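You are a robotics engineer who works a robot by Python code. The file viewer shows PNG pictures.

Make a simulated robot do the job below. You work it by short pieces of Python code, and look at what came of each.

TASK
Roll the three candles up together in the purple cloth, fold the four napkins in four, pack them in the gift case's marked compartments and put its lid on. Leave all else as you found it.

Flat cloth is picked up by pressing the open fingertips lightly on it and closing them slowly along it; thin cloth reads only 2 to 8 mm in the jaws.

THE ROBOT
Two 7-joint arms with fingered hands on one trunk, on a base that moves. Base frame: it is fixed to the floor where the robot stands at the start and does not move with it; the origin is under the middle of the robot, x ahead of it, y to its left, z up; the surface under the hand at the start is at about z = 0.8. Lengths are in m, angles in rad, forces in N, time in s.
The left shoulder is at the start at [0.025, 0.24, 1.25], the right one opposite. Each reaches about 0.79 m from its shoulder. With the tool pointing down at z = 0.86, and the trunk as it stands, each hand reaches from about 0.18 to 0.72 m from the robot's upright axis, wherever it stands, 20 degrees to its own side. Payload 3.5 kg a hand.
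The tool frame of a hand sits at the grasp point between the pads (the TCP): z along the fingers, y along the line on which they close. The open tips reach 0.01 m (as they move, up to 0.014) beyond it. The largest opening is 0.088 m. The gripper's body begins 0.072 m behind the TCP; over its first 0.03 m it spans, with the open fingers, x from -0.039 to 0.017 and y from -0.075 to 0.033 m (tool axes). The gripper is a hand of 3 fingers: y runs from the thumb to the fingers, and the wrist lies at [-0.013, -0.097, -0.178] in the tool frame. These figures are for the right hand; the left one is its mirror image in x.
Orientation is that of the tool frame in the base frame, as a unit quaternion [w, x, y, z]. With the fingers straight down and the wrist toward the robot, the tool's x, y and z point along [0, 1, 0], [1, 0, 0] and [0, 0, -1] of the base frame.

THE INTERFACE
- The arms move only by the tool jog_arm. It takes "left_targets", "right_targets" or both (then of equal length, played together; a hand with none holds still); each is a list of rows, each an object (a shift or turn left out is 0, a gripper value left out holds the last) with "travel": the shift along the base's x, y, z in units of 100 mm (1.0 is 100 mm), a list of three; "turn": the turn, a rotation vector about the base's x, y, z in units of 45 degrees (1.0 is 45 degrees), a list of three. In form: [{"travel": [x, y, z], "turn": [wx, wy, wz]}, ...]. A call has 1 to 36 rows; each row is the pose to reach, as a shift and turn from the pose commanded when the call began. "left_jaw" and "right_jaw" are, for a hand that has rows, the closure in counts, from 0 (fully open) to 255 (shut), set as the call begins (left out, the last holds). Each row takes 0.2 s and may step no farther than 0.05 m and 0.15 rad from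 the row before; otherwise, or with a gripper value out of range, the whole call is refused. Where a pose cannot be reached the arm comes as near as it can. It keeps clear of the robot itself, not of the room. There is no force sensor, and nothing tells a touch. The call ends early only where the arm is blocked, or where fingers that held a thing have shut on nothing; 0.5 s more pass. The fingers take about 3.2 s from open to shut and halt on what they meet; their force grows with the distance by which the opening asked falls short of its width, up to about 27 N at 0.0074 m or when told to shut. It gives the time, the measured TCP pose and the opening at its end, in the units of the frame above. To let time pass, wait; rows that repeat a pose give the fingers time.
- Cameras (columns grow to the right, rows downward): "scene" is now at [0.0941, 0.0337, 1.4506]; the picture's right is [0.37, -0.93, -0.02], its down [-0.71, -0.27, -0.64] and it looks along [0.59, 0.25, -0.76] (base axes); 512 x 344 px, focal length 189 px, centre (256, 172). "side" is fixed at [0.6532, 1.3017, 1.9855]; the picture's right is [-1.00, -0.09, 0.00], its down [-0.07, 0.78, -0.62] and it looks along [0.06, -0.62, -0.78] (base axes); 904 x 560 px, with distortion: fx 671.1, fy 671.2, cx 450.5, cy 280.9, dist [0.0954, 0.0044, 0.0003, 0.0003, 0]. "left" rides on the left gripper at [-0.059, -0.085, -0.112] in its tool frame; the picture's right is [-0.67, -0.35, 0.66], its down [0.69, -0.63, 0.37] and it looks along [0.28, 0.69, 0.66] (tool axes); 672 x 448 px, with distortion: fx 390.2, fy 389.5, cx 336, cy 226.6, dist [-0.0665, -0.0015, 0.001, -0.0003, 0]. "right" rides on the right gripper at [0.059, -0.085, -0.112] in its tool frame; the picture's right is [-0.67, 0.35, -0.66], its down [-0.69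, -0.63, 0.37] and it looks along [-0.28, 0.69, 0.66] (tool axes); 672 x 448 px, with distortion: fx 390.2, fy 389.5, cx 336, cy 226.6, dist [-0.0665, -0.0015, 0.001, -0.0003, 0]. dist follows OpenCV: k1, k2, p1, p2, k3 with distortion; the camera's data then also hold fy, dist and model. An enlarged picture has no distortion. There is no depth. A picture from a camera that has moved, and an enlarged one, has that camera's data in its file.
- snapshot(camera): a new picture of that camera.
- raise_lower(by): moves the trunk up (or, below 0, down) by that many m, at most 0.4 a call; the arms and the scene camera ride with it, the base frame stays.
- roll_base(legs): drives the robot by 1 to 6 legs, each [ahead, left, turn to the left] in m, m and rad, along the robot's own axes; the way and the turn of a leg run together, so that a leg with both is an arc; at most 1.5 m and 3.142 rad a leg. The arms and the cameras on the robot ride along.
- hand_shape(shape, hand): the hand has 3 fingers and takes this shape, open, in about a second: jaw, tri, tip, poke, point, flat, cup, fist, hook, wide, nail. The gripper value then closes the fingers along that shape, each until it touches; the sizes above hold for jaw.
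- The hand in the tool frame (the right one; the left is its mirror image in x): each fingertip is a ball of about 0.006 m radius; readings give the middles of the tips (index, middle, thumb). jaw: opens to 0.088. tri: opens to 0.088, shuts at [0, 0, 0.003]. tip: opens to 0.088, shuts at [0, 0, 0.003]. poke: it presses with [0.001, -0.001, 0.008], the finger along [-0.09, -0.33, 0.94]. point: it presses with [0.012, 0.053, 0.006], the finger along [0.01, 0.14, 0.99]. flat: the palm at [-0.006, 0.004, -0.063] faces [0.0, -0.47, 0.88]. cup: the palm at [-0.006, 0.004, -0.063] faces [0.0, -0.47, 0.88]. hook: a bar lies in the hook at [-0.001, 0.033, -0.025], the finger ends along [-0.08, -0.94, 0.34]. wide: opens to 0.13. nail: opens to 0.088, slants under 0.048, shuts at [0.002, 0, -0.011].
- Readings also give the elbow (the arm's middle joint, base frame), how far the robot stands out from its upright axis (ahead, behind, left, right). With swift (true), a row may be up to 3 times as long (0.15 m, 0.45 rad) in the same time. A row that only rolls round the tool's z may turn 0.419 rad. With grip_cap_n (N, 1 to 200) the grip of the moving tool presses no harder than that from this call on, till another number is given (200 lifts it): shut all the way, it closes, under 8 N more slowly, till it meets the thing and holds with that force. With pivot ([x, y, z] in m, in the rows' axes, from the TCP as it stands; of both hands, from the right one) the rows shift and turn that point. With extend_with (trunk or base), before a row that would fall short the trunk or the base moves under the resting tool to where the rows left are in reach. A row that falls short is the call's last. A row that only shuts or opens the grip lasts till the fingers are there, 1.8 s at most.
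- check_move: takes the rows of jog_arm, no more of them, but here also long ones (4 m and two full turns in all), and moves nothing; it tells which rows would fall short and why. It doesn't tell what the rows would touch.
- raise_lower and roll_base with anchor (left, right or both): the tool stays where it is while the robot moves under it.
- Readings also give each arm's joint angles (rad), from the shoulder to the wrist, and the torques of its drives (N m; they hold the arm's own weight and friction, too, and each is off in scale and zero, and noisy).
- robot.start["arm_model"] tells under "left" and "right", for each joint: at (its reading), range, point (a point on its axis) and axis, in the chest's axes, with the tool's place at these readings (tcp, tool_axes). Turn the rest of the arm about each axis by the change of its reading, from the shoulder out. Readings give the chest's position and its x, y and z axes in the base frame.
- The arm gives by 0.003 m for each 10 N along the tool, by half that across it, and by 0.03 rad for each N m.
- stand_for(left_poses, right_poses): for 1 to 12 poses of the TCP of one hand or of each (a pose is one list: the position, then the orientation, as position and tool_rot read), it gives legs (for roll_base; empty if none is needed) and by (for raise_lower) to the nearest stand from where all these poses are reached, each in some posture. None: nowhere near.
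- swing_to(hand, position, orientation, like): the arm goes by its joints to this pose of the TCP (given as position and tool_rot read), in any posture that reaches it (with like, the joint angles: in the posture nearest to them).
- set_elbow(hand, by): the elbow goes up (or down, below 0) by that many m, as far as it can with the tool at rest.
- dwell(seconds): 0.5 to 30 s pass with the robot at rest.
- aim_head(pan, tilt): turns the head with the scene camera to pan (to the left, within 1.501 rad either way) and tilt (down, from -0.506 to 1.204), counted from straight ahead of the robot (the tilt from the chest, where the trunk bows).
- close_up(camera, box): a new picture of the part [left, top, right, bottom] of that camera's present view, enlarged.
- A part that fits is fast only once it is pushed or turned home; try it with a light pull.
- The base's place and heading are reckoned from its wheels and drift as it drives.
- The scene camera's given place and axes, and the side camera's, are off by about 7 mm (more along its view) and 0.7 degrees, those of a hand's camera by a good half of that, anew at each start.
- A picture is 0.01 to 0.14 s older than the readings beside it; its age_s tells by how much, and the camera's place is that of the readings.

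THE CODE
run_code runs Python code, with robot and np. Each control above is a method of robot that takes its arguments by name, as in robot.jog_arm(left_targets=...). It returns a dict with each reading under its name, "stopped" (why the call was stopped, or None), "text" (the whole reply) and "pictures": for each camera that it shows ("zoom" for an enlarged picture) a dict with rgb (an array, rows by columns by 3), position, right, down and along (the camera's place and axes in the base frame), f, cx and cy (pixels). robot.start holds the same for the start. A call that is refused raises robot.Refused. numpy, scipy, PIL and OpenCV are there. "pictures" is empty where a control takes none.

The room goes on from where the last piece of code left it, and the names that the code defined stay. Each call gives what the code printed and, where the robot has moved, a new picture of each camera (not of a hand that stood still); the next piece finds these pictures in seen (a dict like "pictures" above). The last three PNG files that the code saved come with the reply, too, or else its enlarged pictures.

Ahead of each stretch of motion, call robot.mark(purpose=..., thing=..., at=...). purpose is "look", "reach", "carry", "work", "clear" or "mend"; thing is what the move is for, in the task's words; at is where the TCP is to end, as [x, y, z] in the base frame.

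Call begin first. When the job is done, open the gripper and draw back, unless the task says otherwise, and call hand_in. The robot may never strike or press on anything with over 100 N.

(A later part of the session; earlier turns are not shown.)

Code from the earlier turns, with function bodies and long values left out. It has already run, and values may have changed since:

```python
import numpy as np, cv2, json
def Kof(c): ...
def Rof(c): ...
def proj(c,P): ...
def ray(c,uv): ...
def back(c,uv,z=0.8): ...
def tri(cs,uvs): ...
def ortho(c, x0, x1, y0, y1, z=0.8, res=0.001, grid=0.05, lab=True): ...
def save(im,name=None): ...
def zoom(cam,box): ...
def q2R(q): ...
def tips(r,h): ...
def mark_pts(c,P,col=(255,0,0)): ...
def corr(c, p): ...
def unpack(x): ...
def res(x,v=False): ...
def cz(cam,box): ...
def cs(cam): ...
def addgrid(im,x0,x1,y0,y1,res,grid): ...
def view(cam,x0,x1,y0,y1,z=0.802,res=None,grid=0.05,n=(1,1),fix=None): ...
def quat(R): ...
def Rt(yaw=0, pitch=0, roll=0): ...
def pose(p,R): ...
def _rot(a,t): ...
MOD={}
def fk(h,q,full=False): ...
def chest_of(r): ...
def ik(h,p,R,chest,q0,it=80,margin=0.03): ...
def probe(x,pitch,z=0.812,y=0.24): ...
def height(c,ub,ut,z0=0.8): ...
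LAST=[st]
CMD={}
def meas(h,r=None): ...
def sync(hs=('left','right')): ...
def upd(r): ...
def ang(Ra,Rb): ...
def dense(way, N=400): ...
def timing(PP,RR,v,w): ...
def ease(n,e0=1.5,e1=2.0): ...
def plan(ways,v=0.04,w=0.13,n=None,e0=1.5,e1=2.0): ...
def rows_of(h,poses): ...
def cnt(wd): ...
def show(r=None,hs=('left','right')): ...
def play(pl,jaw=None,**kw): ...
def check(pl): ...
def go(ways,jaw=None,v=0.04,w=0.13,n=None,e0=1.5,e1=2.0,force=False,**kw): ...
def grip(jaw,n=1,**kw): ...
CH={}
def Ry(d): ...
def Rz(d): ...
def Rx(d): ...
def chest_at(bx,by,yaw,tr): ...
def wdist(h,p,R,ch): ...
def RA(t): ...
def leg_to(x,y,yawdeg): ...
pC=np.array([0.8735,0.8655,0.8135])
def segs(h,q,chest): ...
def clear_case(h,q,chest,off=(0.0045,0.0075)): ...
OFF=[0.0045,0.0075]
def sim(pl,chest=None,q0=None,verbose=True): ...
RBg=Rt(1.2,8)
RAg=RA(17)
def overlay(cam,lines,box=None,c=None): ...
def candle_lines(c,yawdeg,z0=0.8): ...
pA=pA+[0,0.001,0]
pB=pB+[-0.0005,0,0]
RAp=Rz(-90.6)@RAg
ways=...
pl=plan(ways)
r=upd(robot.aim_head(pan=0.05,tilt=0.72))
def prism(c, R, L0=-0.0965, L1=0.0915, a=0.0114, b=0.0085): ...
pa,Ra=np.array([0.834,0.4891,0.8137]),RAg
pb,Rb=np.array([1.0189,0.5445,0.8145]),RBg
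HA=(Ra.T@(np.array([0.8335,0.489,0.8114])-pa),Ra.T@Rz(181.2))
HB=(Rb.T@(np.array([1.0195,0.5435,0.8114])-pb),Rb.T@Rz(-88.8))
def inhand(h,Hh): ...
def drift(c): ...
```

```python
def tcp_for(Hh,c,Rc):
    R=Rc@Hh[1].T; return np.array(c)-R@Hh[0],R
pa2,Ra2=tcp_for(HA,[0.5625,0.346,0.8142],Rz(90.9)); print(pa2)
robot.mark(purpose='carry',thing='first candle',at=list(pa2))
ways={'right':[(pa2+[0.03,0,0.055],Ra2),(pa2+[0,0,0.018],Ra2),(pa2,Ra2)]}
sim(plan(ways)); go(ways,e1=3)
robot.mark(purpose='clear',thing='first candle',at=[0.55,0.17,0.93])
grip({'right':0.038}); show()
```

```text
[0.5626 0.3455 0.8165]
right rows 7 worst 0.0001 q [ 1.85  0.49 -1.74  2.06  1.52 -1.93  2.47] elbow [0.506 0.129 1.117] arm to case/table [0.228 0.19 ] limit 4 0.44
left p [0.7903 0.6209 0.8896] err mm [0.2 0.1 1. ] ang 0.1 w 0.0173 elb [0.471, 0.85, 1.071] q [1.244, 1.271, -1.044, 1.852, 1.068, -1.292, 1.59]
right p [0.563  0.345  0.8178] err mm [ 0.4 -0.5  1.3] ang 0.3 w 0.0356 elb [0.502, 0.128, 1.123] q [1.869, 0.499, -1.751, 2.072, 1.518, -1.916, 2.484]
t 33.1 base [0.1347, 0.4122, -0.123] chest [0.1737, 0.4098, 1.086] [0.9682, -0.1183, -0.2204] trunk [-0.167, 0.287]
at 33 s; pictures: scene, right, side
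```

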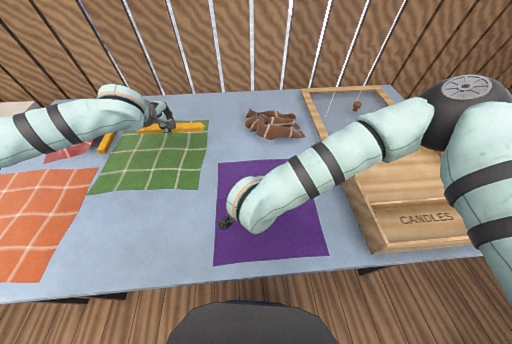

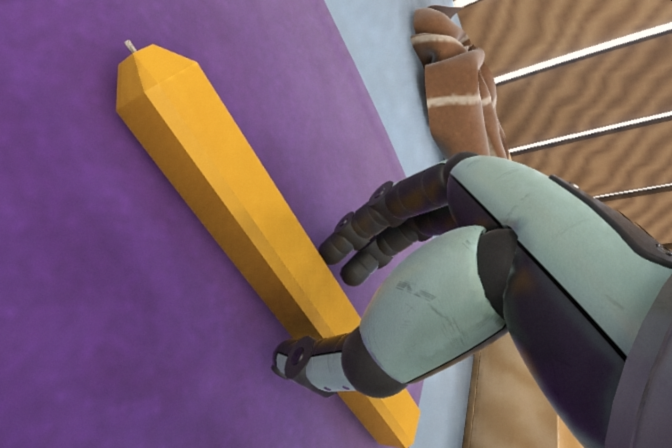

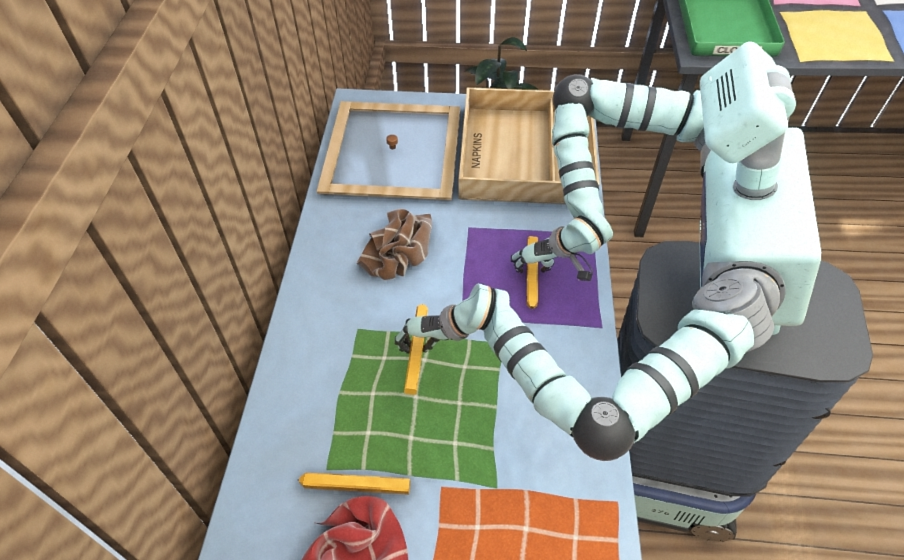

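```python
Rc=Rz(0.9)@Ry(-14)@Rz(-90)
pb2,Rb2=tcp_for(HB,[0.536,0.352,0.824],Rc)
T=pb2+np.array(LAST[0]['left_fingertips'])@Rb2.T; print(T)
dz=0.832-T[:2,2].min(); pb2=pb2+[0,0,dz]; print(pb2,dz)
robot.mark(purpose='carry',thing='second candle',at=list(pb2))
ways={'right':[(pa2+[0,-0.003,0.04],Ra2),([0.555,0.25,0.895],Rt(0,0,-6)),([0.55,0.14,0.91],Rt(0,0))],'left':[([0.70,0.57,0.89],Rt(1,16)),(pb2+[0.01,0.05,0.05],Rb2),(pb2+[0,0,0.018],Rb2)]}
pl=plan(ways); sim(pl); print(min(np.linalg.norm(a[0]-b[0]) for a,b in zip(pl['left'],pl['right'])))
go(ways); show()
save(overlay('side',prism(*inhand('left',HB))+prism(np.array([0.563,0.346,0.814]),Rz(90.9)),c=drift(cz('side',[470,200,640,330]))))
save(overlay('left',prism(*inhand('left',HB))+prism(np.array([0.563,0.346,0.814]),Rz(90.9))))
```

```text
[[0.5474 0.3477 0.829 ]
 [0.5481 0.3628 0.8292]
 [0.5189 0.3521 0.818 ]]
[0.5347 0.353  0.8298] 0.0029529521111373302
right rows 12 worst 0.0001 q [ 1.68  1.57 -1.5   2.46  1.32 -1.28  1.73] elbow [ 0.307 -0.108  1.164] arm to case/table [0.22  0.198] limit 4 0.04
left rows 12 worst 0.0335 q [ 1.21  0.4  -1.34  2.2   1.28 -2.83  2.97] elbow [0.519 0.635 0.931] arm to case/table [0.277 0.131] limit 4 0.03
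0.22198389603184332
STOPPED stopped in row 3 (left hand): the arm was blocked; the commanded pose is now the measured one
clock: 35.3
left_position: [0.7624, 0.6084, 0.893]
left_tool_rot: [0.081, 0.695, 0.71, 0.083]
left_grip_width: 0.0173
left_shape: jaw
left_fingertips: [[-0.0058, 0.0122, 0.0039], [0.0096, 0.0135, 0.0029], [-0.0006, -0.0179, 0.0023]]
left_joint angles: [0.721, 0.51, -0.03, 1.958, 0.838, -1.923, 1.086]
left_joint torques: [7.51, 6.17, 3.93, 4.08, -0.14, 0.33, 0.06]
left_elbow: [0.437, 0.737, 0.863]
right_position: [0.562, 0.3441, 0.8383]
right_tool_rot: [0.105, 0.694, 0.705, -0.1]
right_grip_width: 0.036
right_shape: jaw
right_fingertips: [[0.0051, 0.0252, 0.0022], [-0.0101, 0.0249, 0.0026], [-0.0002, -0.0255, 0.0035]]
right_joint angles: [1.915, 0.522, -1.728, 2.096, 1.567, -1.916, 2.471]
right_joint torques: [8.85, 5.19, 5.49, 0.04, -0.26, -0.4, 0.09]
right_elbow: [0.5, 0.126, 1.14]
left joints allow a turn about the tool's z of: [5.061, -1.92]
right joints allow a turn about the tool's z of: [0.524, -2.967]
trunk travel left (down, up): [-0.168, 0.287]
robot x, y, heading: [0.1346, 0.4122, -0.123]
stands out: [0.64, 0.24, 0.43, 0.31]
chest position: [0.1724, 0.4089, 1.0864]
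chest axes: [[0.9685, -0.118, -0.2191], [0.1209, 0.9927, -0.0003], [0.2175, -0.0262, 0.9757]]
head pan, tilt: [0.051, 0.721]
stopped in row 3 (left hand): the arm was blocked; the commanded pose is now the measured one
left p [0.7624 0.6084 0.893 ] err mm [0. 0. 0.] ang 0.0 w 0.0173 elb [0.437, 0.737, 0.863] q [0.721, 0.51, -0.03, 1.958, 0.838, -1.923, 1.086]
right p [0.562  0.3441 0.8383] err mm [0. 0. 0.] ang 0.0 w 0.036 elb [0.5, 0.126, 1.14] q [1.915, 0.522, -1.728, 2.096, 1.567, -1.916, 2.471]
t 35.3 base [0.1346, 0.4122, -0.123] chest [0.1724, 0.4089, 1.0864] [0.9685, -0.118, -0.2191] trunk [-0.168, 0.287]
Traceback (most recent call last):
  File "code30", line 9, in <module>
    go(ways); show()
    ~~^^^^^^
  File "code16", line 81, in go
    if r['stopped']: show(); raise RuntimeError('stopped')
                             ^^^^^^^^^^^^^^^^^^^^^^^^^^^^^
RuntimeError: stopped
at 35 s; pictures: scene, right, left, side
```

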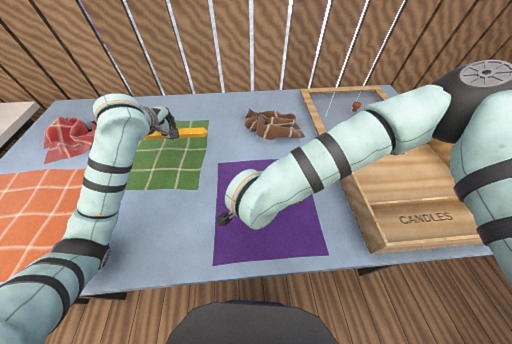

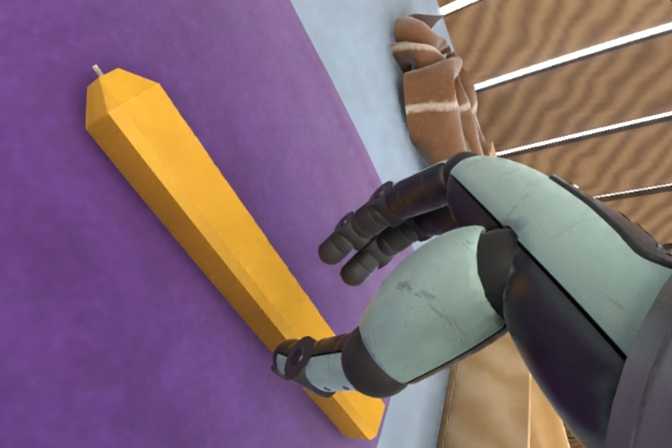

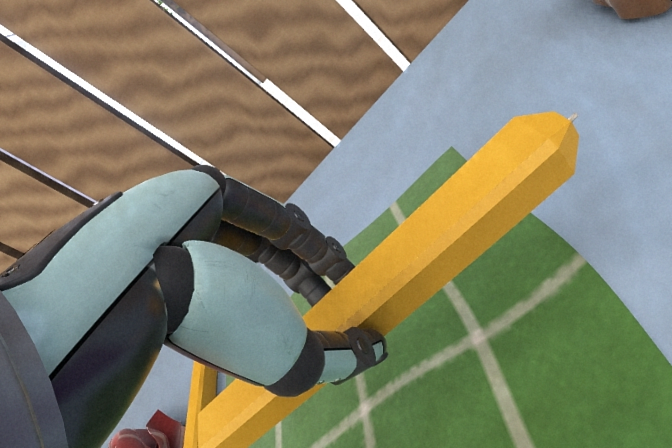

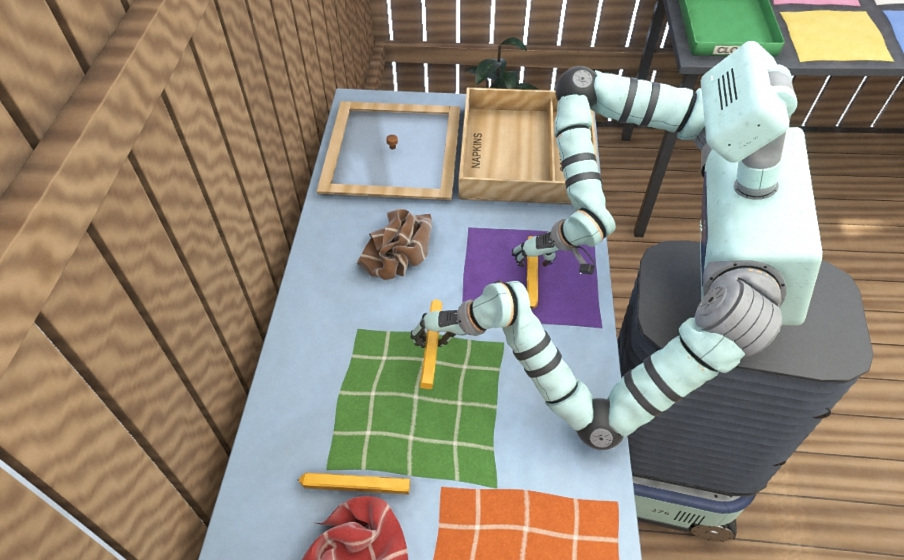

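```python
def family(h,p,R,chest,q0,step=0.12,nmax=60):
    q0,e=ik(h,p,R,chest,q0,it=200,margin=-0.5); out=[q0]
    if e>1e-3: return []
    for sg in (1,-1):
        q=q0.copy(); prev=None; L=[]
        for k in range(nmax):
            pp,RR,P,A=fk(h,q,True); J=np.r_[np.cross(A,pp-P).T,0.3*A.T]; nv=np.linalg.svd(J)[2][-1]
            if prev is None: nv=nv*sg*np.sign(nv[2])
            elif nv@prev<0: nv=-nv
            prev=nv; q,e=ik(h,p,R,chest,q+step*nv,margin=-0.5)
            if e>1e-3 or np.minimum(q-MOD[h]['lo'],MOD[h]['hi']-q).min()<-0.3: break
            L.append(q)
        out=out+L if sg==1 else L[::-1]+out
    return out
def margin(h,q): 
    m=np.minimum(q-MOD[h]['lo'],MOD[h]['hi']-q); return round(float(m.min()),2),int(m.argmin()+1)
def famtab(h,p,R,chest,q0=None,every=3):
    F=family(h,p,R,chest,q0 if q0 is not None else LAST[0][h+'_joint angles'])
    for q in F[::every]: print('  ',q.round(2),margin(h,q),'elb',segs(h,q,chest)[3].round(3))
print('now'); famtab('left',*meas('left'),chest_of(LAST[0]))
for tr in (-0.16,0):
    ch=chest_at(0.1347,0.4122,-7.05,tr); print('place',tr); famtab('left',pb2,Rb2,ch,q0=[1.2,0.5,-1.4,2.1,1.3,-2.2,2.3])
```

```text
now
   [ 2.47  0.86 -2.82  1.95  0.53 -0.64  2.75] (-0.26, 3) elb [0.493 0.692 1.287]
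   [ 2.4   1.   -2.67  1.96  0.67 -0.72  2.51] (-0.11, 3) elb [0.491 0.731 1.271]
   [ 2.29  1.14 -2.49  1.96  0.78 -0.82  2.31] (0.08, 3) elb [0.488 0.767 1.247]
   [ 2.14  1.24 -2.26  1.97  0.86 -0.92  2.15] (0.31, 3) elb [0.485 0.797 1.217]
   [ 1.96  1.32 -2.01  1.98  0.92 -1.02  2.03] (0.53, 4) elb [0.481 0.82  1.187]
   [ 1.76  1.35 -1.75  1.98  0.96 -1.11  1.93] (0.53, 4) elb [0.477 0.835 1.158]
   [ 1.55  1.36 -1.48  1.98  0.99 -1.2   1.84] (0.53, 4) elb [0.473 0.846 1.127]
   [ 1.35  1.33 -1.22  1.98  1.01 -1.29  1.76] (0.53, 4) elb [0.469 0.853 1.095]
   [ 1.15  1.27 -0.95  1.97  1.03 -1.4   1.68] (0.54, 4) elb [0.464 0.855 1.058]
   [ 0.98  1.16 -0.7   1.97  1.03 -1.52  1.58] (0.55, 4) elb [0.459 0.849 1.014]
   [ 0.85  1.   -0.47  1.96  1.   -1.65  1.46] (0.55, 4) elb [0.453 0.833 0.965]
   [ 0.76  0.81 -0.26  1.95  0.95 -1.78  1.31] (0.56, 4) elb [0.446 0.801 0.915]
   [ 0.72  0.59 -0.09  1.95  0.87 -1.88  1.14] (0.56, 4) elb [0.439 0.754 0.874]
   [ 0.72  0.37  0.07  1.95  0.75 -1.94  0.95] (0.56, 4) elb [0.434 0.699 0.847]
   [ 0.75  0.16  0.23  1.95  0.62 -1.96  0.74] (0.56, 4) elb [0.43  0.642 0.836]
   [ 0.81 -0.02  0.38  1.96  0.47 -1.93  0.52] (0.38, 2) elb [0.427 0.588 0.839]
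   [ 0.89 -0.19  0.55  1.96  0.33 -1.88  0.31] (0.22, 2) elb [0.426 0.54  0.854]
   [ 1.   -0.32  0.73  1.97  0.2  -1.8   0.1 ] (0.08, 2) elb [0.427 0.498 0.876]
   [ 1.14 -0.43  0.93  1.97  0.08 -1.72 -0.09] (-0.03, 2) elb [0.428 0.464 0.905]
   [ 1.3  -0.5   1.15  1.98 -0.02 -1.62 -0.26] (-0.1, 2) elb [0.431 0.438 0.936]
   [ 1.47 -0.55  1.38  1.98 -0.1  -1.53 -0.43] (-0.14, 2) elb [0.435 0.418 0.969]
   [ 1.66 -0.55  1.62  1.98 -0.17 -1.44 -0.59] (-0.15, 2) elb [0.439 0.405 1.004]
   [ 1.84 -0.53  1.85  1.98 -0.23 -1.34 -0.75] (-0.13, 2) elb [0.444 0.397 1.041]
   [ 2.02 -0.48  2.08  1.98 -0.29 -1.23 -0.92] (-0.08, 2) elb [0.45  0.395 1.08 ]
   [ 2.17 -0.39  2.3   1.97 -0.33 -1.12 -1.11] (0.01, 2) elb [0.457 0.4   1.122]
   [ 2.3  -0.27  2.49  1.96 -0.36 -0.99 -1.32] (0.08, 3) elb [0.464 0.415 1.165]
   [ 2.39 -0.13  2.66  1.96 -0.36 -0.87 -1.56] (-0.09, 3) elb [0.472 0.438 1.205]
   [ 2.46  0.03  2.8   1.95 -0.32 -0.76 -1.82] (-0.24, 3) elb [0.479 0.469 1.24 ]
place -0.16
   [ 0.87  0.22 -1.17  2.17  1.3  -3.29  3.01] (-0.43, 6) elb [0.444 0.619 0.846]
place 0
   [ 1.57 -0.05 -2.3   1.61  1.14 -1.79  3.28] (-0.28, 7) elb [0.463 0.495 1.199]
   [ 1.4   0.08 -2.13  1.62  1.01 -1.94  3.15] (-0.15, 7) elb [0.473 0.54  1.164]
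   [ 1.22  0.17 -1.95  1.62  0.86 -2.03  2.99] (0.01, 7) elb [0.468 0.58  1.124]
   [ 1.05  0.23 -1.78  1.63  0.69 -2.05  2.8 ] (0.2, 7) elb [0.45  0.611 1.086]
   [ 0.88  0.25 -1.61  1.63  0.5  -2.03  2.61] (0.4, 7) elb [0.424 0.631 1.051]
   [ 0.73  0.24 -1.45  1.63  0.31 -1.97  2.4 ] (0.6, 7) elb [0.393 0.643 1.021]
   [ 0.58  0.21 -1.31  1.62  0.12 -1.87  2.2 ] (0.62, 2) elb [0.357 0.647 0.996]
   [ 0.44  0.16 -1.16  1.62 -0.06 -1.76  2.01] (0.56, 2) elb [0.319 0.644 0.976]
   [ 0.31  0.09 -1.03  1.62 -0.24 -1.62  1.82] (0.49, 2) elb [0.28  0.633 0.962]
   [ 0.18 -0.   -0.9   1.61 -0.42 -1.47  1.63] (0.4, 2) elb [0.241 0.616 0.954]
   [ 0.06 -0.11 -0.77  1.61 -0.59 -1.3   1.46] (0.29, 2) elb [0.203 0.591 0.953]
   [-0.06 -0.24 -0.66  1.6  -0.75 -1.12  1.29] (0.16, 2) elb [0.17  0.562 0.961]
   [-0.17 -0.38 -0.55  1.59 -0.9  -0.93  1.13] (0.02, 2) elb [0.143 0.528 0.976]
   [-0.27 -0.53 -0.44  1.59 -1.04 -0.73  0.97] (-0.13, 2) elb [0.124 0.492 0.999]
   [-0.36 -0.69 -0.33  1.58 -1.18 -0.53  0.81] (-0.29, 2) elb [0.115 0.456 1.028]
at 35 s; pictures: none, as the robot has not moved
```

```python
def bestq(h,p,R,chest,seeds=None):
    best=None
    sg=1
    for q0 in (seeds or [[1.2,0.5,-1.4,2.1,1.3,-2.2,2.3],[0.8,0.8,-0.8,1.8,0.8,-1.5,1.5],[0.9,0.3,-1.5,1.6,0.6,-2,2.5],LAST[0][h+'_joint angles']]):
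        F=family(h,p,R,chest,q0,step=0.2,nmax=25)
        F=[q for q in F if segs(h,q,chest)[3][2]>0.93 and margin(h,q)[0]>0]
        if F:
            q=max(F,key=lambda q:min(margin(h,q)[0],0.45)+0.2*min(segs(h,q,chest)[3][2],1.05))
            if best is None or margin(h,q)[0]>margin(h,best)[0]: best=q
    return best
def rep(nm,h,p,R,ch):
    q=bestq(h,p,R,ch); print('  ',nm,None if q is None else (q.round(2),margin(h,q),segs(h,q,ch)[3].round(2)))
for tr in (-0.13,-0.10,-0.07,-0.03):
    ch=chest_at(0.1347,0.4122,-7.05,tr); print(tr)
    rep('placeB','left',pb2,Rb2,ch)
    for t in (20,32):
        rep('pickC%d'%t,'left',pC,RA(t),ch); rep('placeC','left',[0.551,0.352,0.84],Rz(-90)@RA(t),ch)
```

```text
-0.13
   placeB None
   pickC20 (array([ 1.47,  0.81, -1.96,  0.44,  1.78, -1.13,  2.37]), (0.41, 4), array([0.53, 0.73, 1.07]))
   placeC (array([ 1.21,  0.64, -1.3 ,  2.2 ,  1.01, -1.9 ,  2.63]), (0.31, 4), array([0.52, 0.7 , 1.  ]))
   pickC32 (array([ 1.51,  0.23,  2.02,  0.83, -1.76, -0.59,  1.53]), (0.55, 3), array([0.54, 0.61, 1.04]))
   placeC (array([ 1.19,  0.75, -1.37,  2.26,  0.74, -1.6 ,  2.67]), (0.26, 4), array([0.51, 0.74, 1.01]))
-0.1
   placeB (array([ 0.93,  0.31, -1.37,  2.01,  0.77, -2.54,  2.64]), (0.32, 6), array([0.45, 0.64, 0.94]))
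   pickC20 None
   placeC (array([ 1.02,  0.58, -1.23,  2.12,  0.87, -1.83,  2.46]), (0.4, 4), array([0.48, 0.71, 0.99]))
   pickC32 (array([ 1.38,  0.31,  1.99,  0.57, -1.93, -0.64,  1.82]), (0.53, 4), array([0.53, 0.65, 1.05]))
   placeC (array([ 1.12,  0.72, -1.42,  2.16,  0.63, -1.49,  2.64]), (0.35, 4), array([0.5 , 0.74, 1.03]))
-0.07
   placeB (array([ 0.81,  0.29, -1.36,  1.91,  0.52, -2.31,  2.45]), (0.55, 7), array([0.42, 0.65, 0.95]))
   pickC20 None
   placeC (array([ 1.07,  0.59, -1.39,  2.02,  0.78, -1.66,  2.51]), (0.49, 4), array([0.49, 0.71, 1.04]))
   pickC32 None
   placeC (array([ 0.96,  0.67, -1.36,  2.06,  0.53, -1.4 ,  2.5 ]), (0.45, 4), array([0.47, 0.74, 1.02]))
-0.03
   placeB (array([ 0.79,  0.27, -1.44,  1.76,  0.42, -2.12,  2.45]), (0.55, 7), array([0.41, 0.65, 1.  ]))
   pickC20 None
   placeC (array([ 1.01,  0.55, -1.46,  1.88,  0.66, -1.49,  2.46]), (0.54, 7), array([0.47, 0.7 , 1.07]))
   pickC32 None
   placeC (array([ 0.86,  0.62, -1.38,  1.91,  0.41, -1.25,  2.44]), (0.56, 7), array([0.44, 0.74, 1.05]))
at 35 s; pictures: none, as the robot has not moved
```

```python
def sim(pl,chest=None,q0=None,verbose=True):
    chest=chest or chest_of(LAST[0]); out={}; sim.ok=True; sim.Q={}
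    for h in pl:
        q=np.array(q0[h] if q0 else LAST[0][h+'_joint angles']); worst=0; ez=[]; cc=[]; Q=[q]
        for p,R in pl[h]:
            q,e=ik(h,p,R,chest,q); worst=max(worst,e); ez.append(segs(h,q,chest)[3]); cc.append(clear_case(h,q,chest,OFF)); Q.append(q)
        ez=np.array(ez); out[h]=q; Q=np.array(Q); mg=np.minimum(Q-MOD[h]['lo'],MOD[h]['hi']-Q)[1:].min(0); sim.Q[h]=Q
        step=np.abs(np.diff(Q,axis=0)).max()
        good=worst<1e-3 and mg.min()>0.15 and np.min(cc)>0.07; sim.ok&=bool(good)
        if verbose or not good: print(h,'OK' if good else 'BAD','rows',len(pl[h]),'worst',round(worst,4),'q',q.round(2),'elbow',ez[-1].round(3),'arm to case/table',np.min(cc,0),'limit',mg.argmin()+1,mg.min().round(2),'step',step.round(2))
    if len(pl)==2:
        d=9
        for i in range(len(sim.Q['left'])):
            S_=[]
            for h in ('left','right'):
                P=segs(h,sim.Q[h][i],chest); p,R=pl[h][max(i-1,0)]
                cam=p+R@np.array([0.059 if h=='right' else -0.059,-0.085,-0.112])
                S_.append(np.r_[np.linspace(P[3],P[5],8),P[6:7],[cam],[p+R@[0,0,-0.08]]])
            d=min(d,np.linalg.norm(S_[0][:,None]-S_[1][None],axis=2).min())
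        if verbose: print('arms apart',round(d,3))
    return out
def go(ways,jaw=None,v=0.04,w=0.13,n=None,e0=1.5,e1=2.0,force=False,verbose=False,**kw):
    pl=plan(ways,v,w,n,e0,e1); sim(pl,verbose=verbose); t=check(pl)
    if ('short' in t or not sim.ok) and not force: print('NOT MOVED:',t); raise RuntimeError('unreachable')
    if not t.startswith('every row is in reach\n'): print(t)
    r=play(pl,jaw,**kw)
    if r['stopped']: show(); raise RuntimeError('stopped')
    for h in ways:
        dq=np.abs(np.array(r[h+'_joint angles'])-sim.Q[h][-1]).max()
        if dq>0.25: print('posture differs',h,round(dq,2))
    return r
robot.mark(purpose='mend',thing='second candle',at=list(CMD['left'][0]))
r=upd(robot.set_elbow(hand='left',by=0.17)); print(r['stopped']); sync(['left'])
robot.mark(purpose='clear',thing='first candle',at=[0.62,0.15,0.91])
go({'right':[([0.565,0.335,0.87],Ra2),([0.59,0.25,0.90],Rt(5,0,-6)),([0.62,0.15,0.91],Rt(10,0))]},verbose=True)
robot.mark(purpose='carry',thing='second candle',at=list(pb2))
r=upd(robot.raise_lower(by=0.07,anchor='both')); print(r['stopped']); show(); sync()
ways={'left':[([0.68,0.55,0.89],Rt(1,14)),(pb2+[0.01,0.05,0.05],Rb2),(pb2+[0,0,0.018],Rb2),(pb2,Rb2)]}
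pl=plan(ways); sim(pl); print(check(pl))
```

```text
None
right OK rows 8 worst 0.0002 q [ 1.63  1.43 -1.43  2.18  1.4  -1.11  1.34] elbow [ 0.346 -0.095  1.147] arm to case/table [0.22  0.224] limit 4 0.23 step 0.22
None
left p [0.7636 0.6075 0.892 ] err mm [-0.2 -0.8 -1. ] ang 0.2 w 0.0169 elb [0.44, 0.837, 1.072] q [0.925, 1.056, -0.918, 1.778, 0.805, -1.281, 1.578]
right p [0.6205 0.1507 0.9085] err mm [ 0.5  0.7 -1.5] ang 0.3 w 0.036 elb [0.343, -0.079, 1.187] q [1.419, 1.262, -1.508, 2.016, 1.155, -0.965, 1.347]
t 41.2 base [0.1347, 0.4122, -0.123] chest [0.1461, 0.4119, 1.1602] [0.9843, -0.1199, -0.1297] trunk [-0.238, 0.217]
left OK rows 12 worst 0.0001 q [ 0.76  0.27 -1.28  1.96  0.49 -2.34  2.36] elbow [0.413 0.646 0.922] arm to case/table [0.264 0.12 ] limit 4 0.24 step 0.17
every row is in reach
left fingertips at the last pose, as now bent (base frame): [[0.548, 0.349, 0.832], [0.547, 0.362, 0.833], [0.518, 0.353, 0.822]]
at 41 s; pictures: scene, right, side
```

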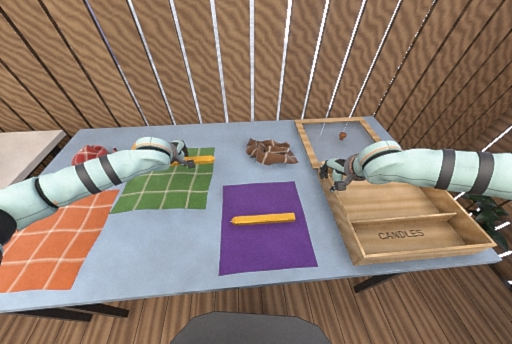

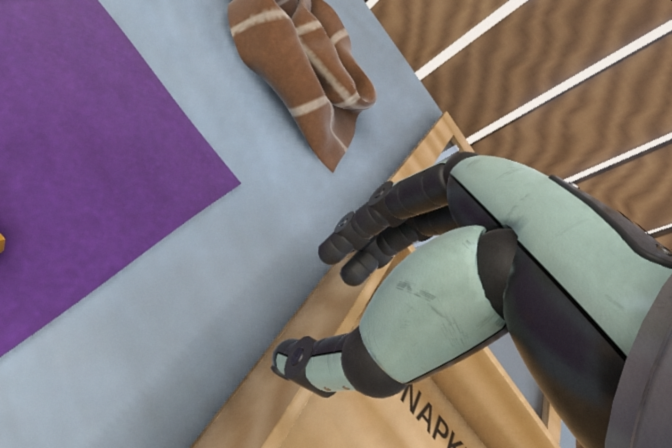

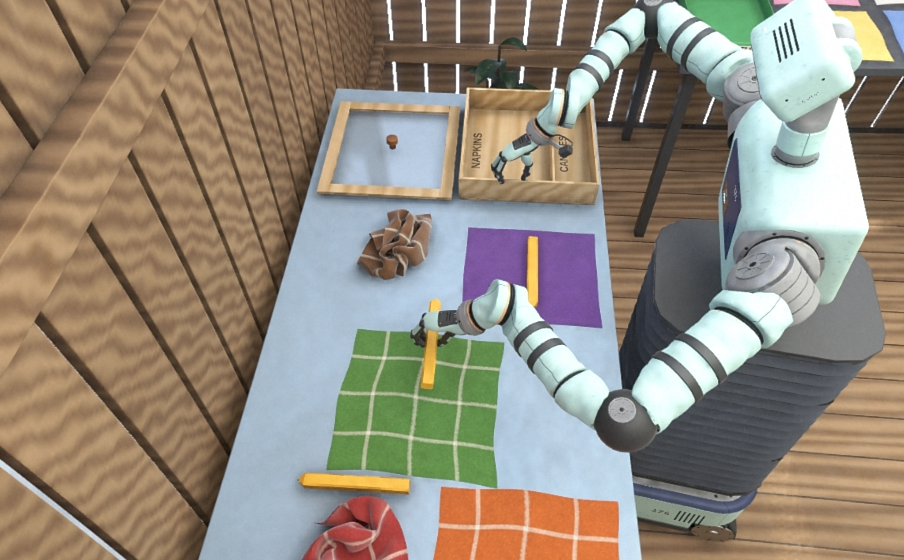

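```python
CH[-0.09]=(Rz(7.05)@(np.array([0.1461,0.4119,1.1602])-[0.1347,0.4122,0]),Ry(7.45))
go({'left':[([0.68,0.55,0.89],Rt(1,14)),(pb2+[0.01,0.05,0.05],Rb2),(pb2+[0,0,0.018],Rb2)]}); show()
Ap=prism(np.array([0.563,0.346,0.814]),Rz(90.9))
save(overlay('side',prism(*inhand('left',HB))+Ap,c=drift(cz('side',[470,200,640,330]))))
save(overlay('left',prism(*inhand('left',HB))+Ap))
```

```text
left p [0.5348 0.3543 0.8491] err mm [0.1 1.3 1.3] ang 0.2 w 0.0166 elb [0.406, 0.645, 0.92] q [0.744, 0.255, -1.227, 2.007, 0.503, -2.398, 2.323]
right p [0.62   0.1498 0.9092] err mm [-0.5 -0.9  0.7] ang 0.1 w 0.036 elb [0.343, -0.079, 1.187] q [1.417, 1.26, -1.508, 2.014, 1.155, -0.965, 1.347]
t 44.4 base [0.1347, 0.4122, -0.123] chest [0.1448, 0.4109, 1.1612] [0.9845, -0.1199, -0.1279] trunk [-0.238, 0.217]
at 44 s; pictures: scene, left, side, im016.png, im017.png
```

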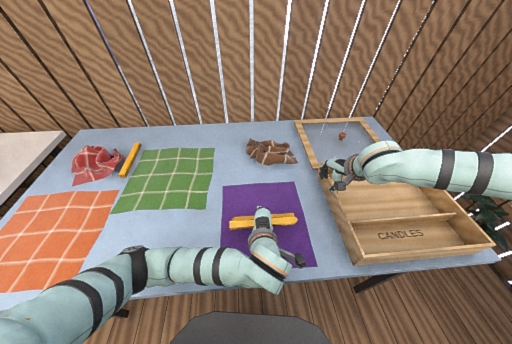

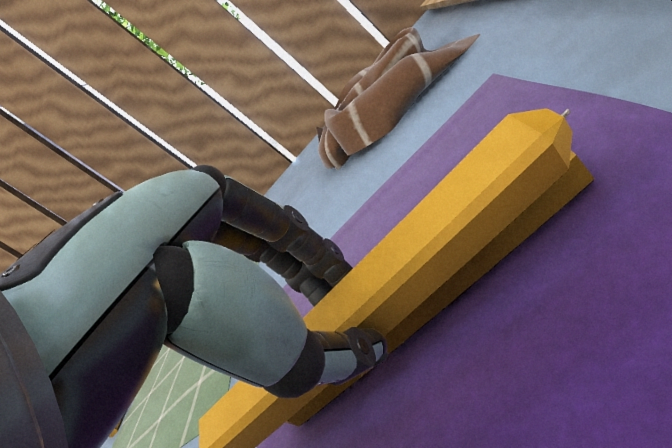

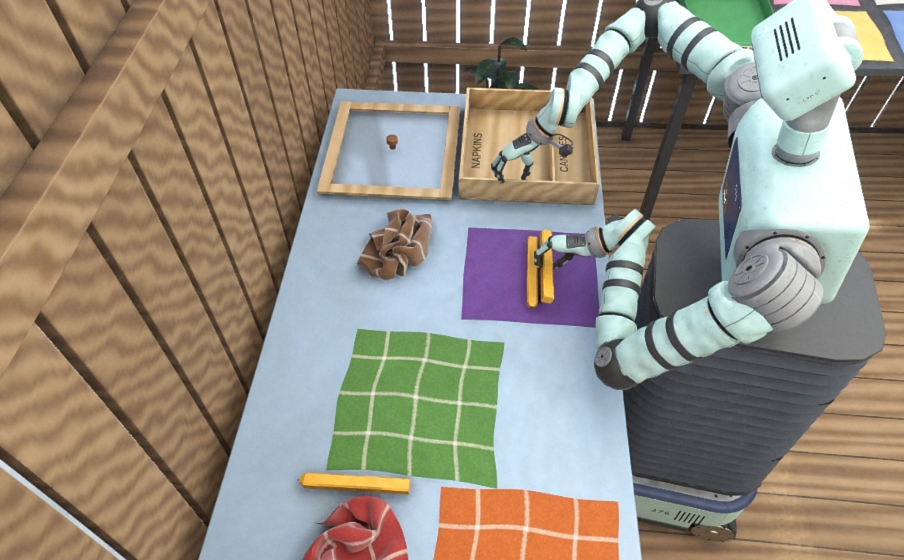

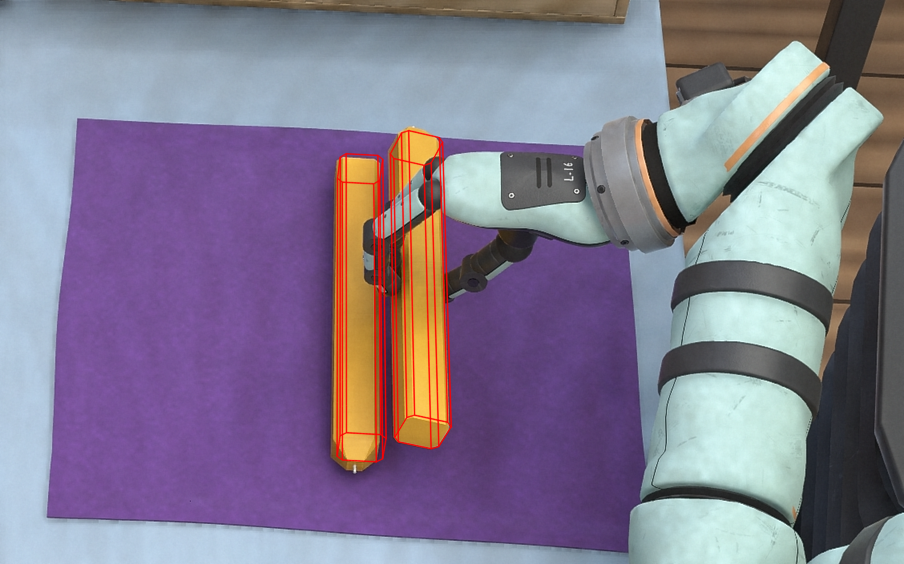

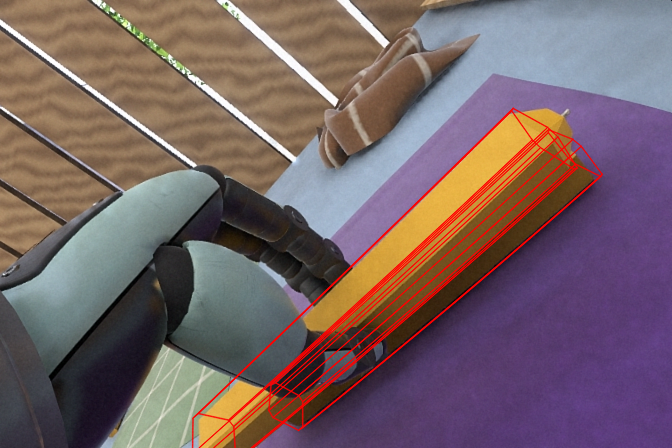

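```python
pb3=pb2+[0.0012,-0.001,-0.001]
go({'left':[(pb3,Rb2)]},v=0.015)
robot.mark(purpose='clear',thing='second candle',at=[0.57,0.42,0.89])
grip({'left':0.036}); show()
save(overlay('side',[],c=drift(cz('side',[470,200,640,330]))))
# path on to the third candle
for t in (28,35):
  for dz in (0,-0.03,-0.06):
    ways={'left':[(pb3+[0.002,0,0.035],Rb2),([0.66,0.55,0.90],Rt(15,10)),([0.79,0.76,0.90],Rz(-30)@RA(t)),(pC+[0,0,0.035],RA(t)),(pC,RA(t))]}
    pl=plan(ways); print(t,dz); sim(pl,chest=chest_at(0.1347,0.4122,-7.05,-0.09+dz))
```

```text
left p [0.5358 0.3533 0.83  ] err mm [-0.1  1.3  1.2] ang 0.2 w 0.0346 elb [0.407, 0.648, 0.92] q [0.747, 0.265, -1.267, 1.96, 0.464, -2.332, 2.339]
right p [0.6199 0.1497 0.9093] err mm [-0.6 -1.   0.8] ang 0.1 w 0.036 elb [0.343, -0.079, 1.187] q [1.417, 1.26, -1.508, 2.014, 1.155, -0.965, 1.347]
t 46.8 base [0.1347, 0.4122, -0.123] chest [0.1447, 0.4108, 1.1612] [0.9845, -0.1198, -0.1279] trunk [-0.238, 0.217]
28 0
left BAD rows 21 worst 0.008 q [ 1.17  0.6  -0.58  0.19  0.48 -1.03  2.29] elbow [0.509 0.703 1.064] arm to case/table [0.267 0.115] limit 4 0.16 step 0.4
28 -0.03
left OK rows 21 worst 0.0001 q [ 1.03  0.67 -0.23  0.61  0.37 -1.35  2.3 ] elbow [0.497 0.741 1.003] arm to case/table [0.267 0.071] limit 6 0.22 step 0.26
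28 -0.06
left BAD rows 21 worst 0.0001 q [ 0.98  0.67 -0.03  0.85  0.35 -1.55  2.26] elbow [0.494 0.751 0.951] arm to case/table [0.267 0.029] limit 6 0.06 step 0.32
35 0
left OK rows 22 worst 0.0002 q [ 1.04  0.63 -0.44  0.39  0.31 -1.04  2.41] elbow [0.492 0.725 1.039] arm to case/table [0.267 0.116] limit 4 0.36 step 0.27
35 -0.03
left OK rows 22 worst 0.0001 q [ 0.92  0.67 -0.17  0.77  0.29 -1.31  2.38] elbow [0.477 0.754 0.978] arm to case/table [0.267 0.071] limit 6 0.22 step 0.23
35 -0.06
left BAD rows 22 worst 0.0002 q [ 0.89  0.65  0.02  0.98  0.27 -1.48  2.31] elbow [0.477 0.757 0.929] arm to case/table [0.267 0.029] limit 6 0.06 step 0.32
at 47 s; pictures: scene, left, side, im018.png
```

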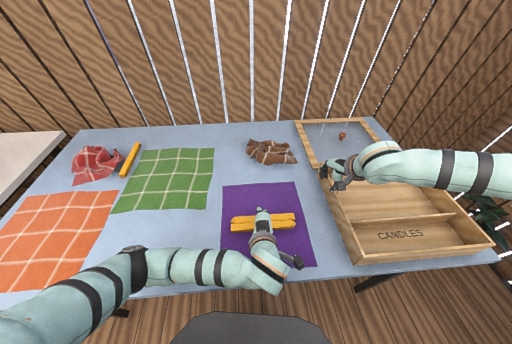

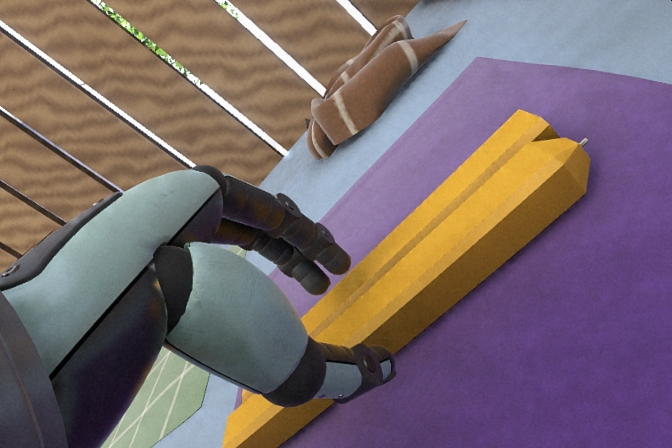

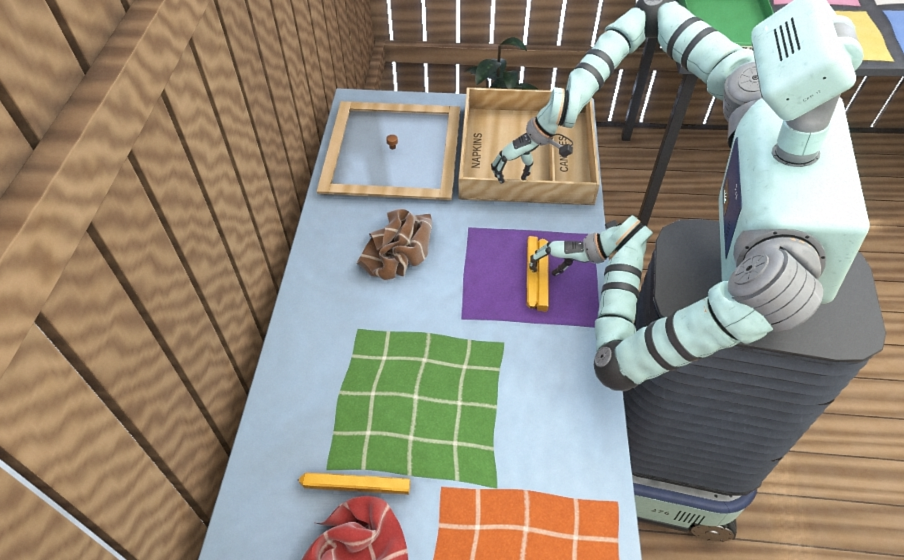

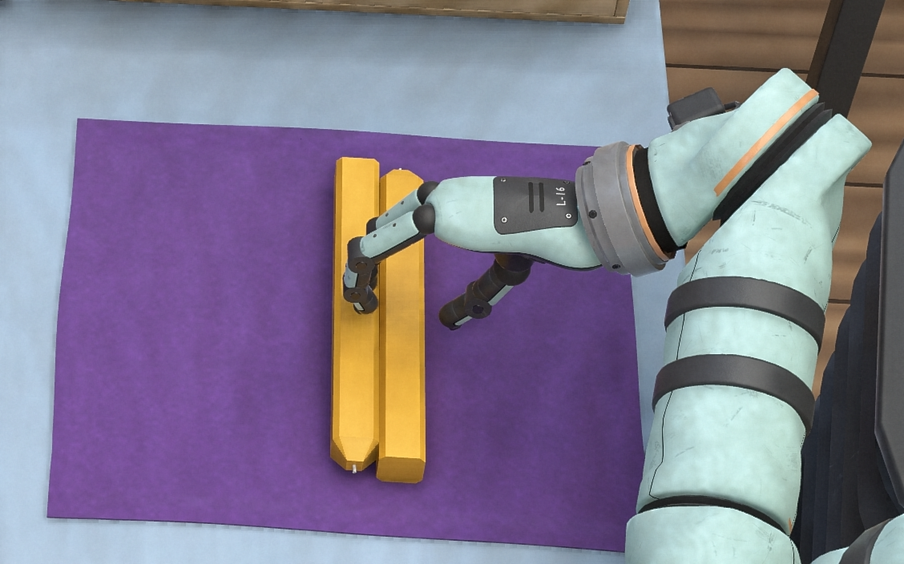

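```python
g1=cz('scene',[62,132,152,192]); g2=drift(cz('side',[290,465,430,560]))
Cp=prism(np.array([0.8735,0.8655,0.8114]),Rz(1.2))
save(overlay('scene',Cp,c=g1)); save(overlay('side',Cp,c=g2))
```

```text
at 47 s; pictures: im019.png, im020.png
```

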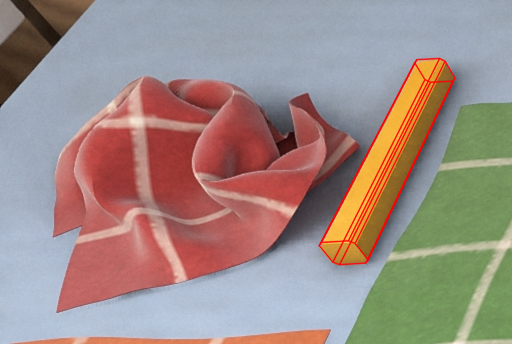

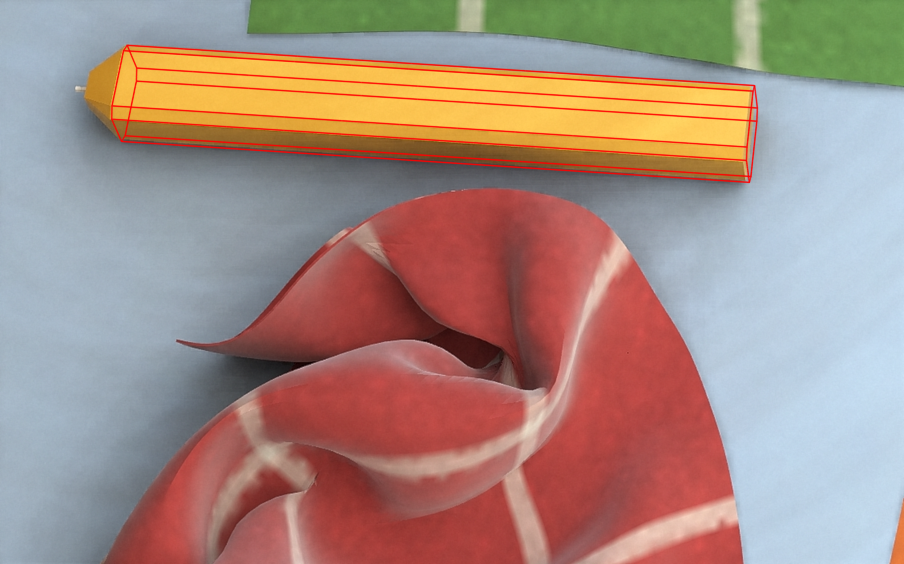

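```python
RCg=RA(35); pC=np.array([0.8725,0.8645,0.8165])
robot.mark(purpose='reach',thing='third candle',at=list(pC))
go({'left':[(pb3+[0.002,0,0.035],Rb2),([0.66,0.55,0.90],Rt(15,10)),([0.79,0.76,0.90],Rz(-30)@RCg),(pC+[0,-0.003,0.035],RCg)]},verbose=True); show()
save(overlay('left',Cp))
```

```text
left OK rows 21 worst 0.0001 q [ 0.98  0.69 -0.38  0.64  0.39 -1.25  2.43] elbow [0.479 0.749 1.036] arm to case/table [0.267 0.118] limit 4 0.36 step 0.26
left p [0.8725 0.8623 0.8524] err mm [0.  0.8 0.9] ang 0.1 w 0.0346 elb [0.474, 0.756, 1.031] q [0.956, 0.693, -0.344, 0.702, 0.387, -1.293, 2.429]
right p [0.6202 0.1507 0.9094] err mm [-0.3  0.   0.9] ang 0.1 w 0.036 elb [0.342, -0.08, 1.187] q [1.417, 1.262, -1.508, 2.018, 1.154, -0.965, 1.349]
t 52.1 base [0.1347, 0.4122, -0.123] chest [0.1458, 0.4121, 1.161] [0.9844, -0.12, -0.1288] trunk [-0.238, 0.217]
at 52 s; pictures: scene, left, side, im021.png
```

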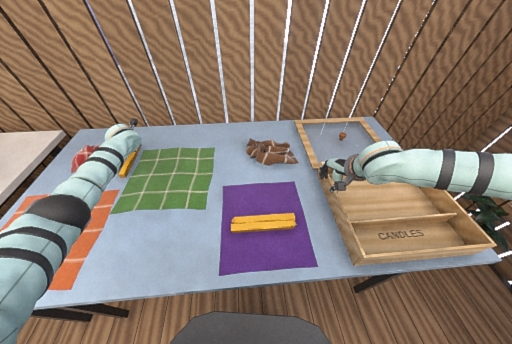

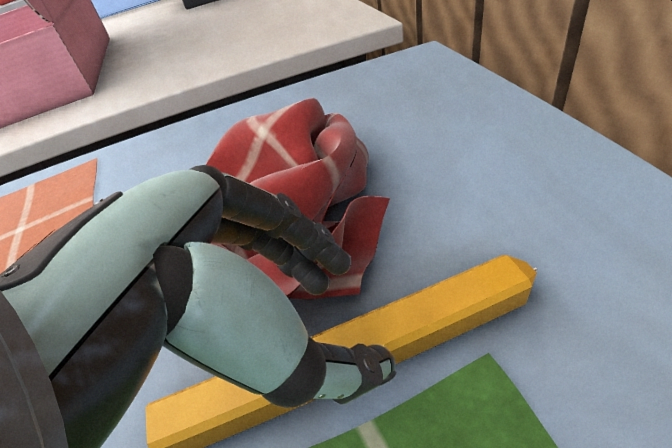

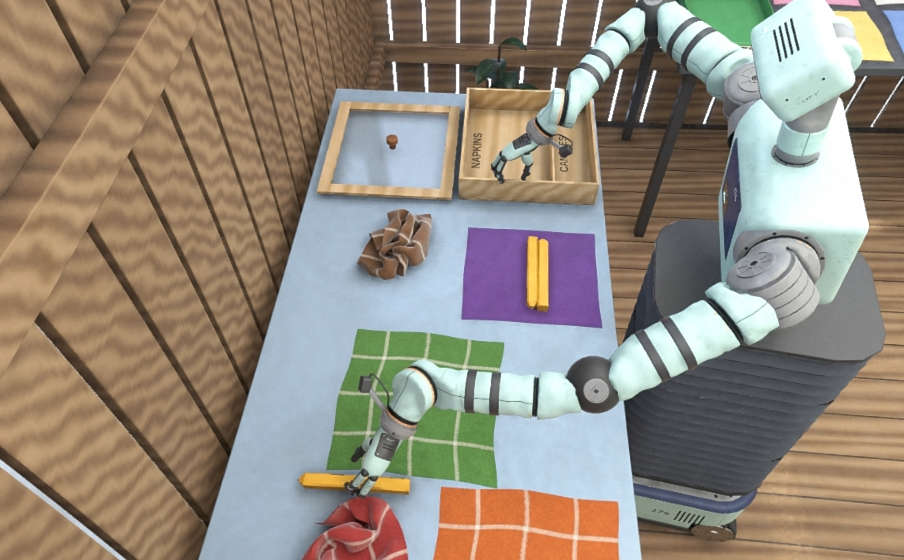

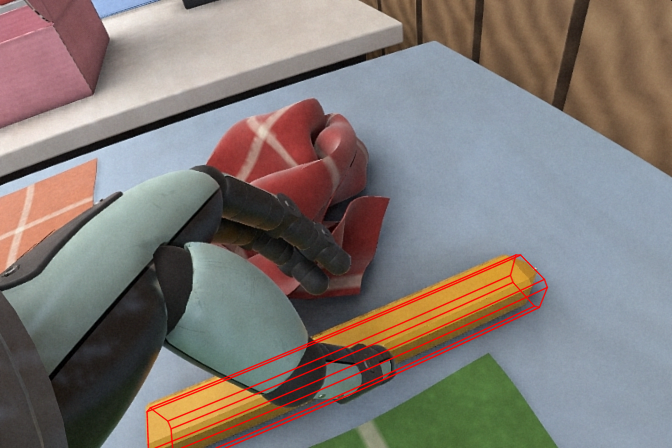

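```python
pC=np.array([0.8715,0.865,0.8158])
go({'left':[(pC,RCg)]},v=0.02); grip({'left':0},grip_cap_n=12); show(hs=['left'])
pc,Rc_=meas('left'); HC=(Rc_.T@(np.array([0.8735,pc[1],0.8114])-pc),Rc_.T@Rz(1.2))
pc2,Rc2=tcp_for(HC,[0.5522,0.352,0.8372],Rz(-89.1))
if LAST[0]['left_grip_width']>0.012:
    robot.mark(purpose='carry',thing='third candle',at=list(pc2))
    go({'left':[(pC+[-0.002,-0.006,0.04],RCg),([0.79,0.76,0.90],Rz(-25)@RCg),([0.64,0.50,0.90],Rz(-70)@RCg),(pc2+[0.005,0.03,0.04],Rc2),(pc2+[0,0,0.015],Rc2)]},verbose=True); show()
    Ap=prism(np.array([0.5635,0.346,0.814]),Rz(90.9))+prism(np.array([0.5405,0.352,0.814]),Rz(-89.1))
    save(overlay('side',prism(*inhand('left',HC))+Ap,c=drift(cz('side',[470,200,640,330]))))
    save(overlay('left',prism(*inhand('left',HC))))
```

```text
left p [0.8714 0.8657 0.8163] err mm [-0.1  0.7  0.5] ang 0.1 w 0.0155 elb [0.481, 0.739, 1.031] q [0.993, 0.646, -0.394, 0.511, 0.316, -1.119, 2.426]
t 55.0 base [0.1347, 0.4122, -0.123] chest [0.1458, 0.412, 1.161] [0.9844, -0.12, -0.1287] trunk [-0.238, 0.217]
left OK rows 19 worst 0.0001 q [ 0.53  0.47 -0.84  2.13  0.57 -1.51  1.98] elbow [0.373 0.727 0.911] arm to case/table [0.369 0.111] limit 4 0.25 step 0.3
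left p [0.5518 0.3554 0.8581] err mm [-0.4  1.3  1. ] ang 0.3 w 0.0151 elb [0.376, 0.73, 0.914] q [0.553, 0.483, -0.853, 2.147, 0.579, -1.534, 2.009]
right p [0.6201 0.15   0.9092] err mm [-0.4 -0.7  0.7] ang 0.1 w 0.036 elb [0.343, -0.079, 1.187] q [1.419, 1.262, -1.508, 2.014, 1.157, -0.965, 1.346]
t 59.8 base [0.1347, 0.4122, -0.123] chest [0.1451, 0.4113, 1.1607] [0.9844, -0.1199, -0.1285] trunk [-0.238, 0.217]
at 60 s; pictures: scene, left, side, im022.png, im023.png
```

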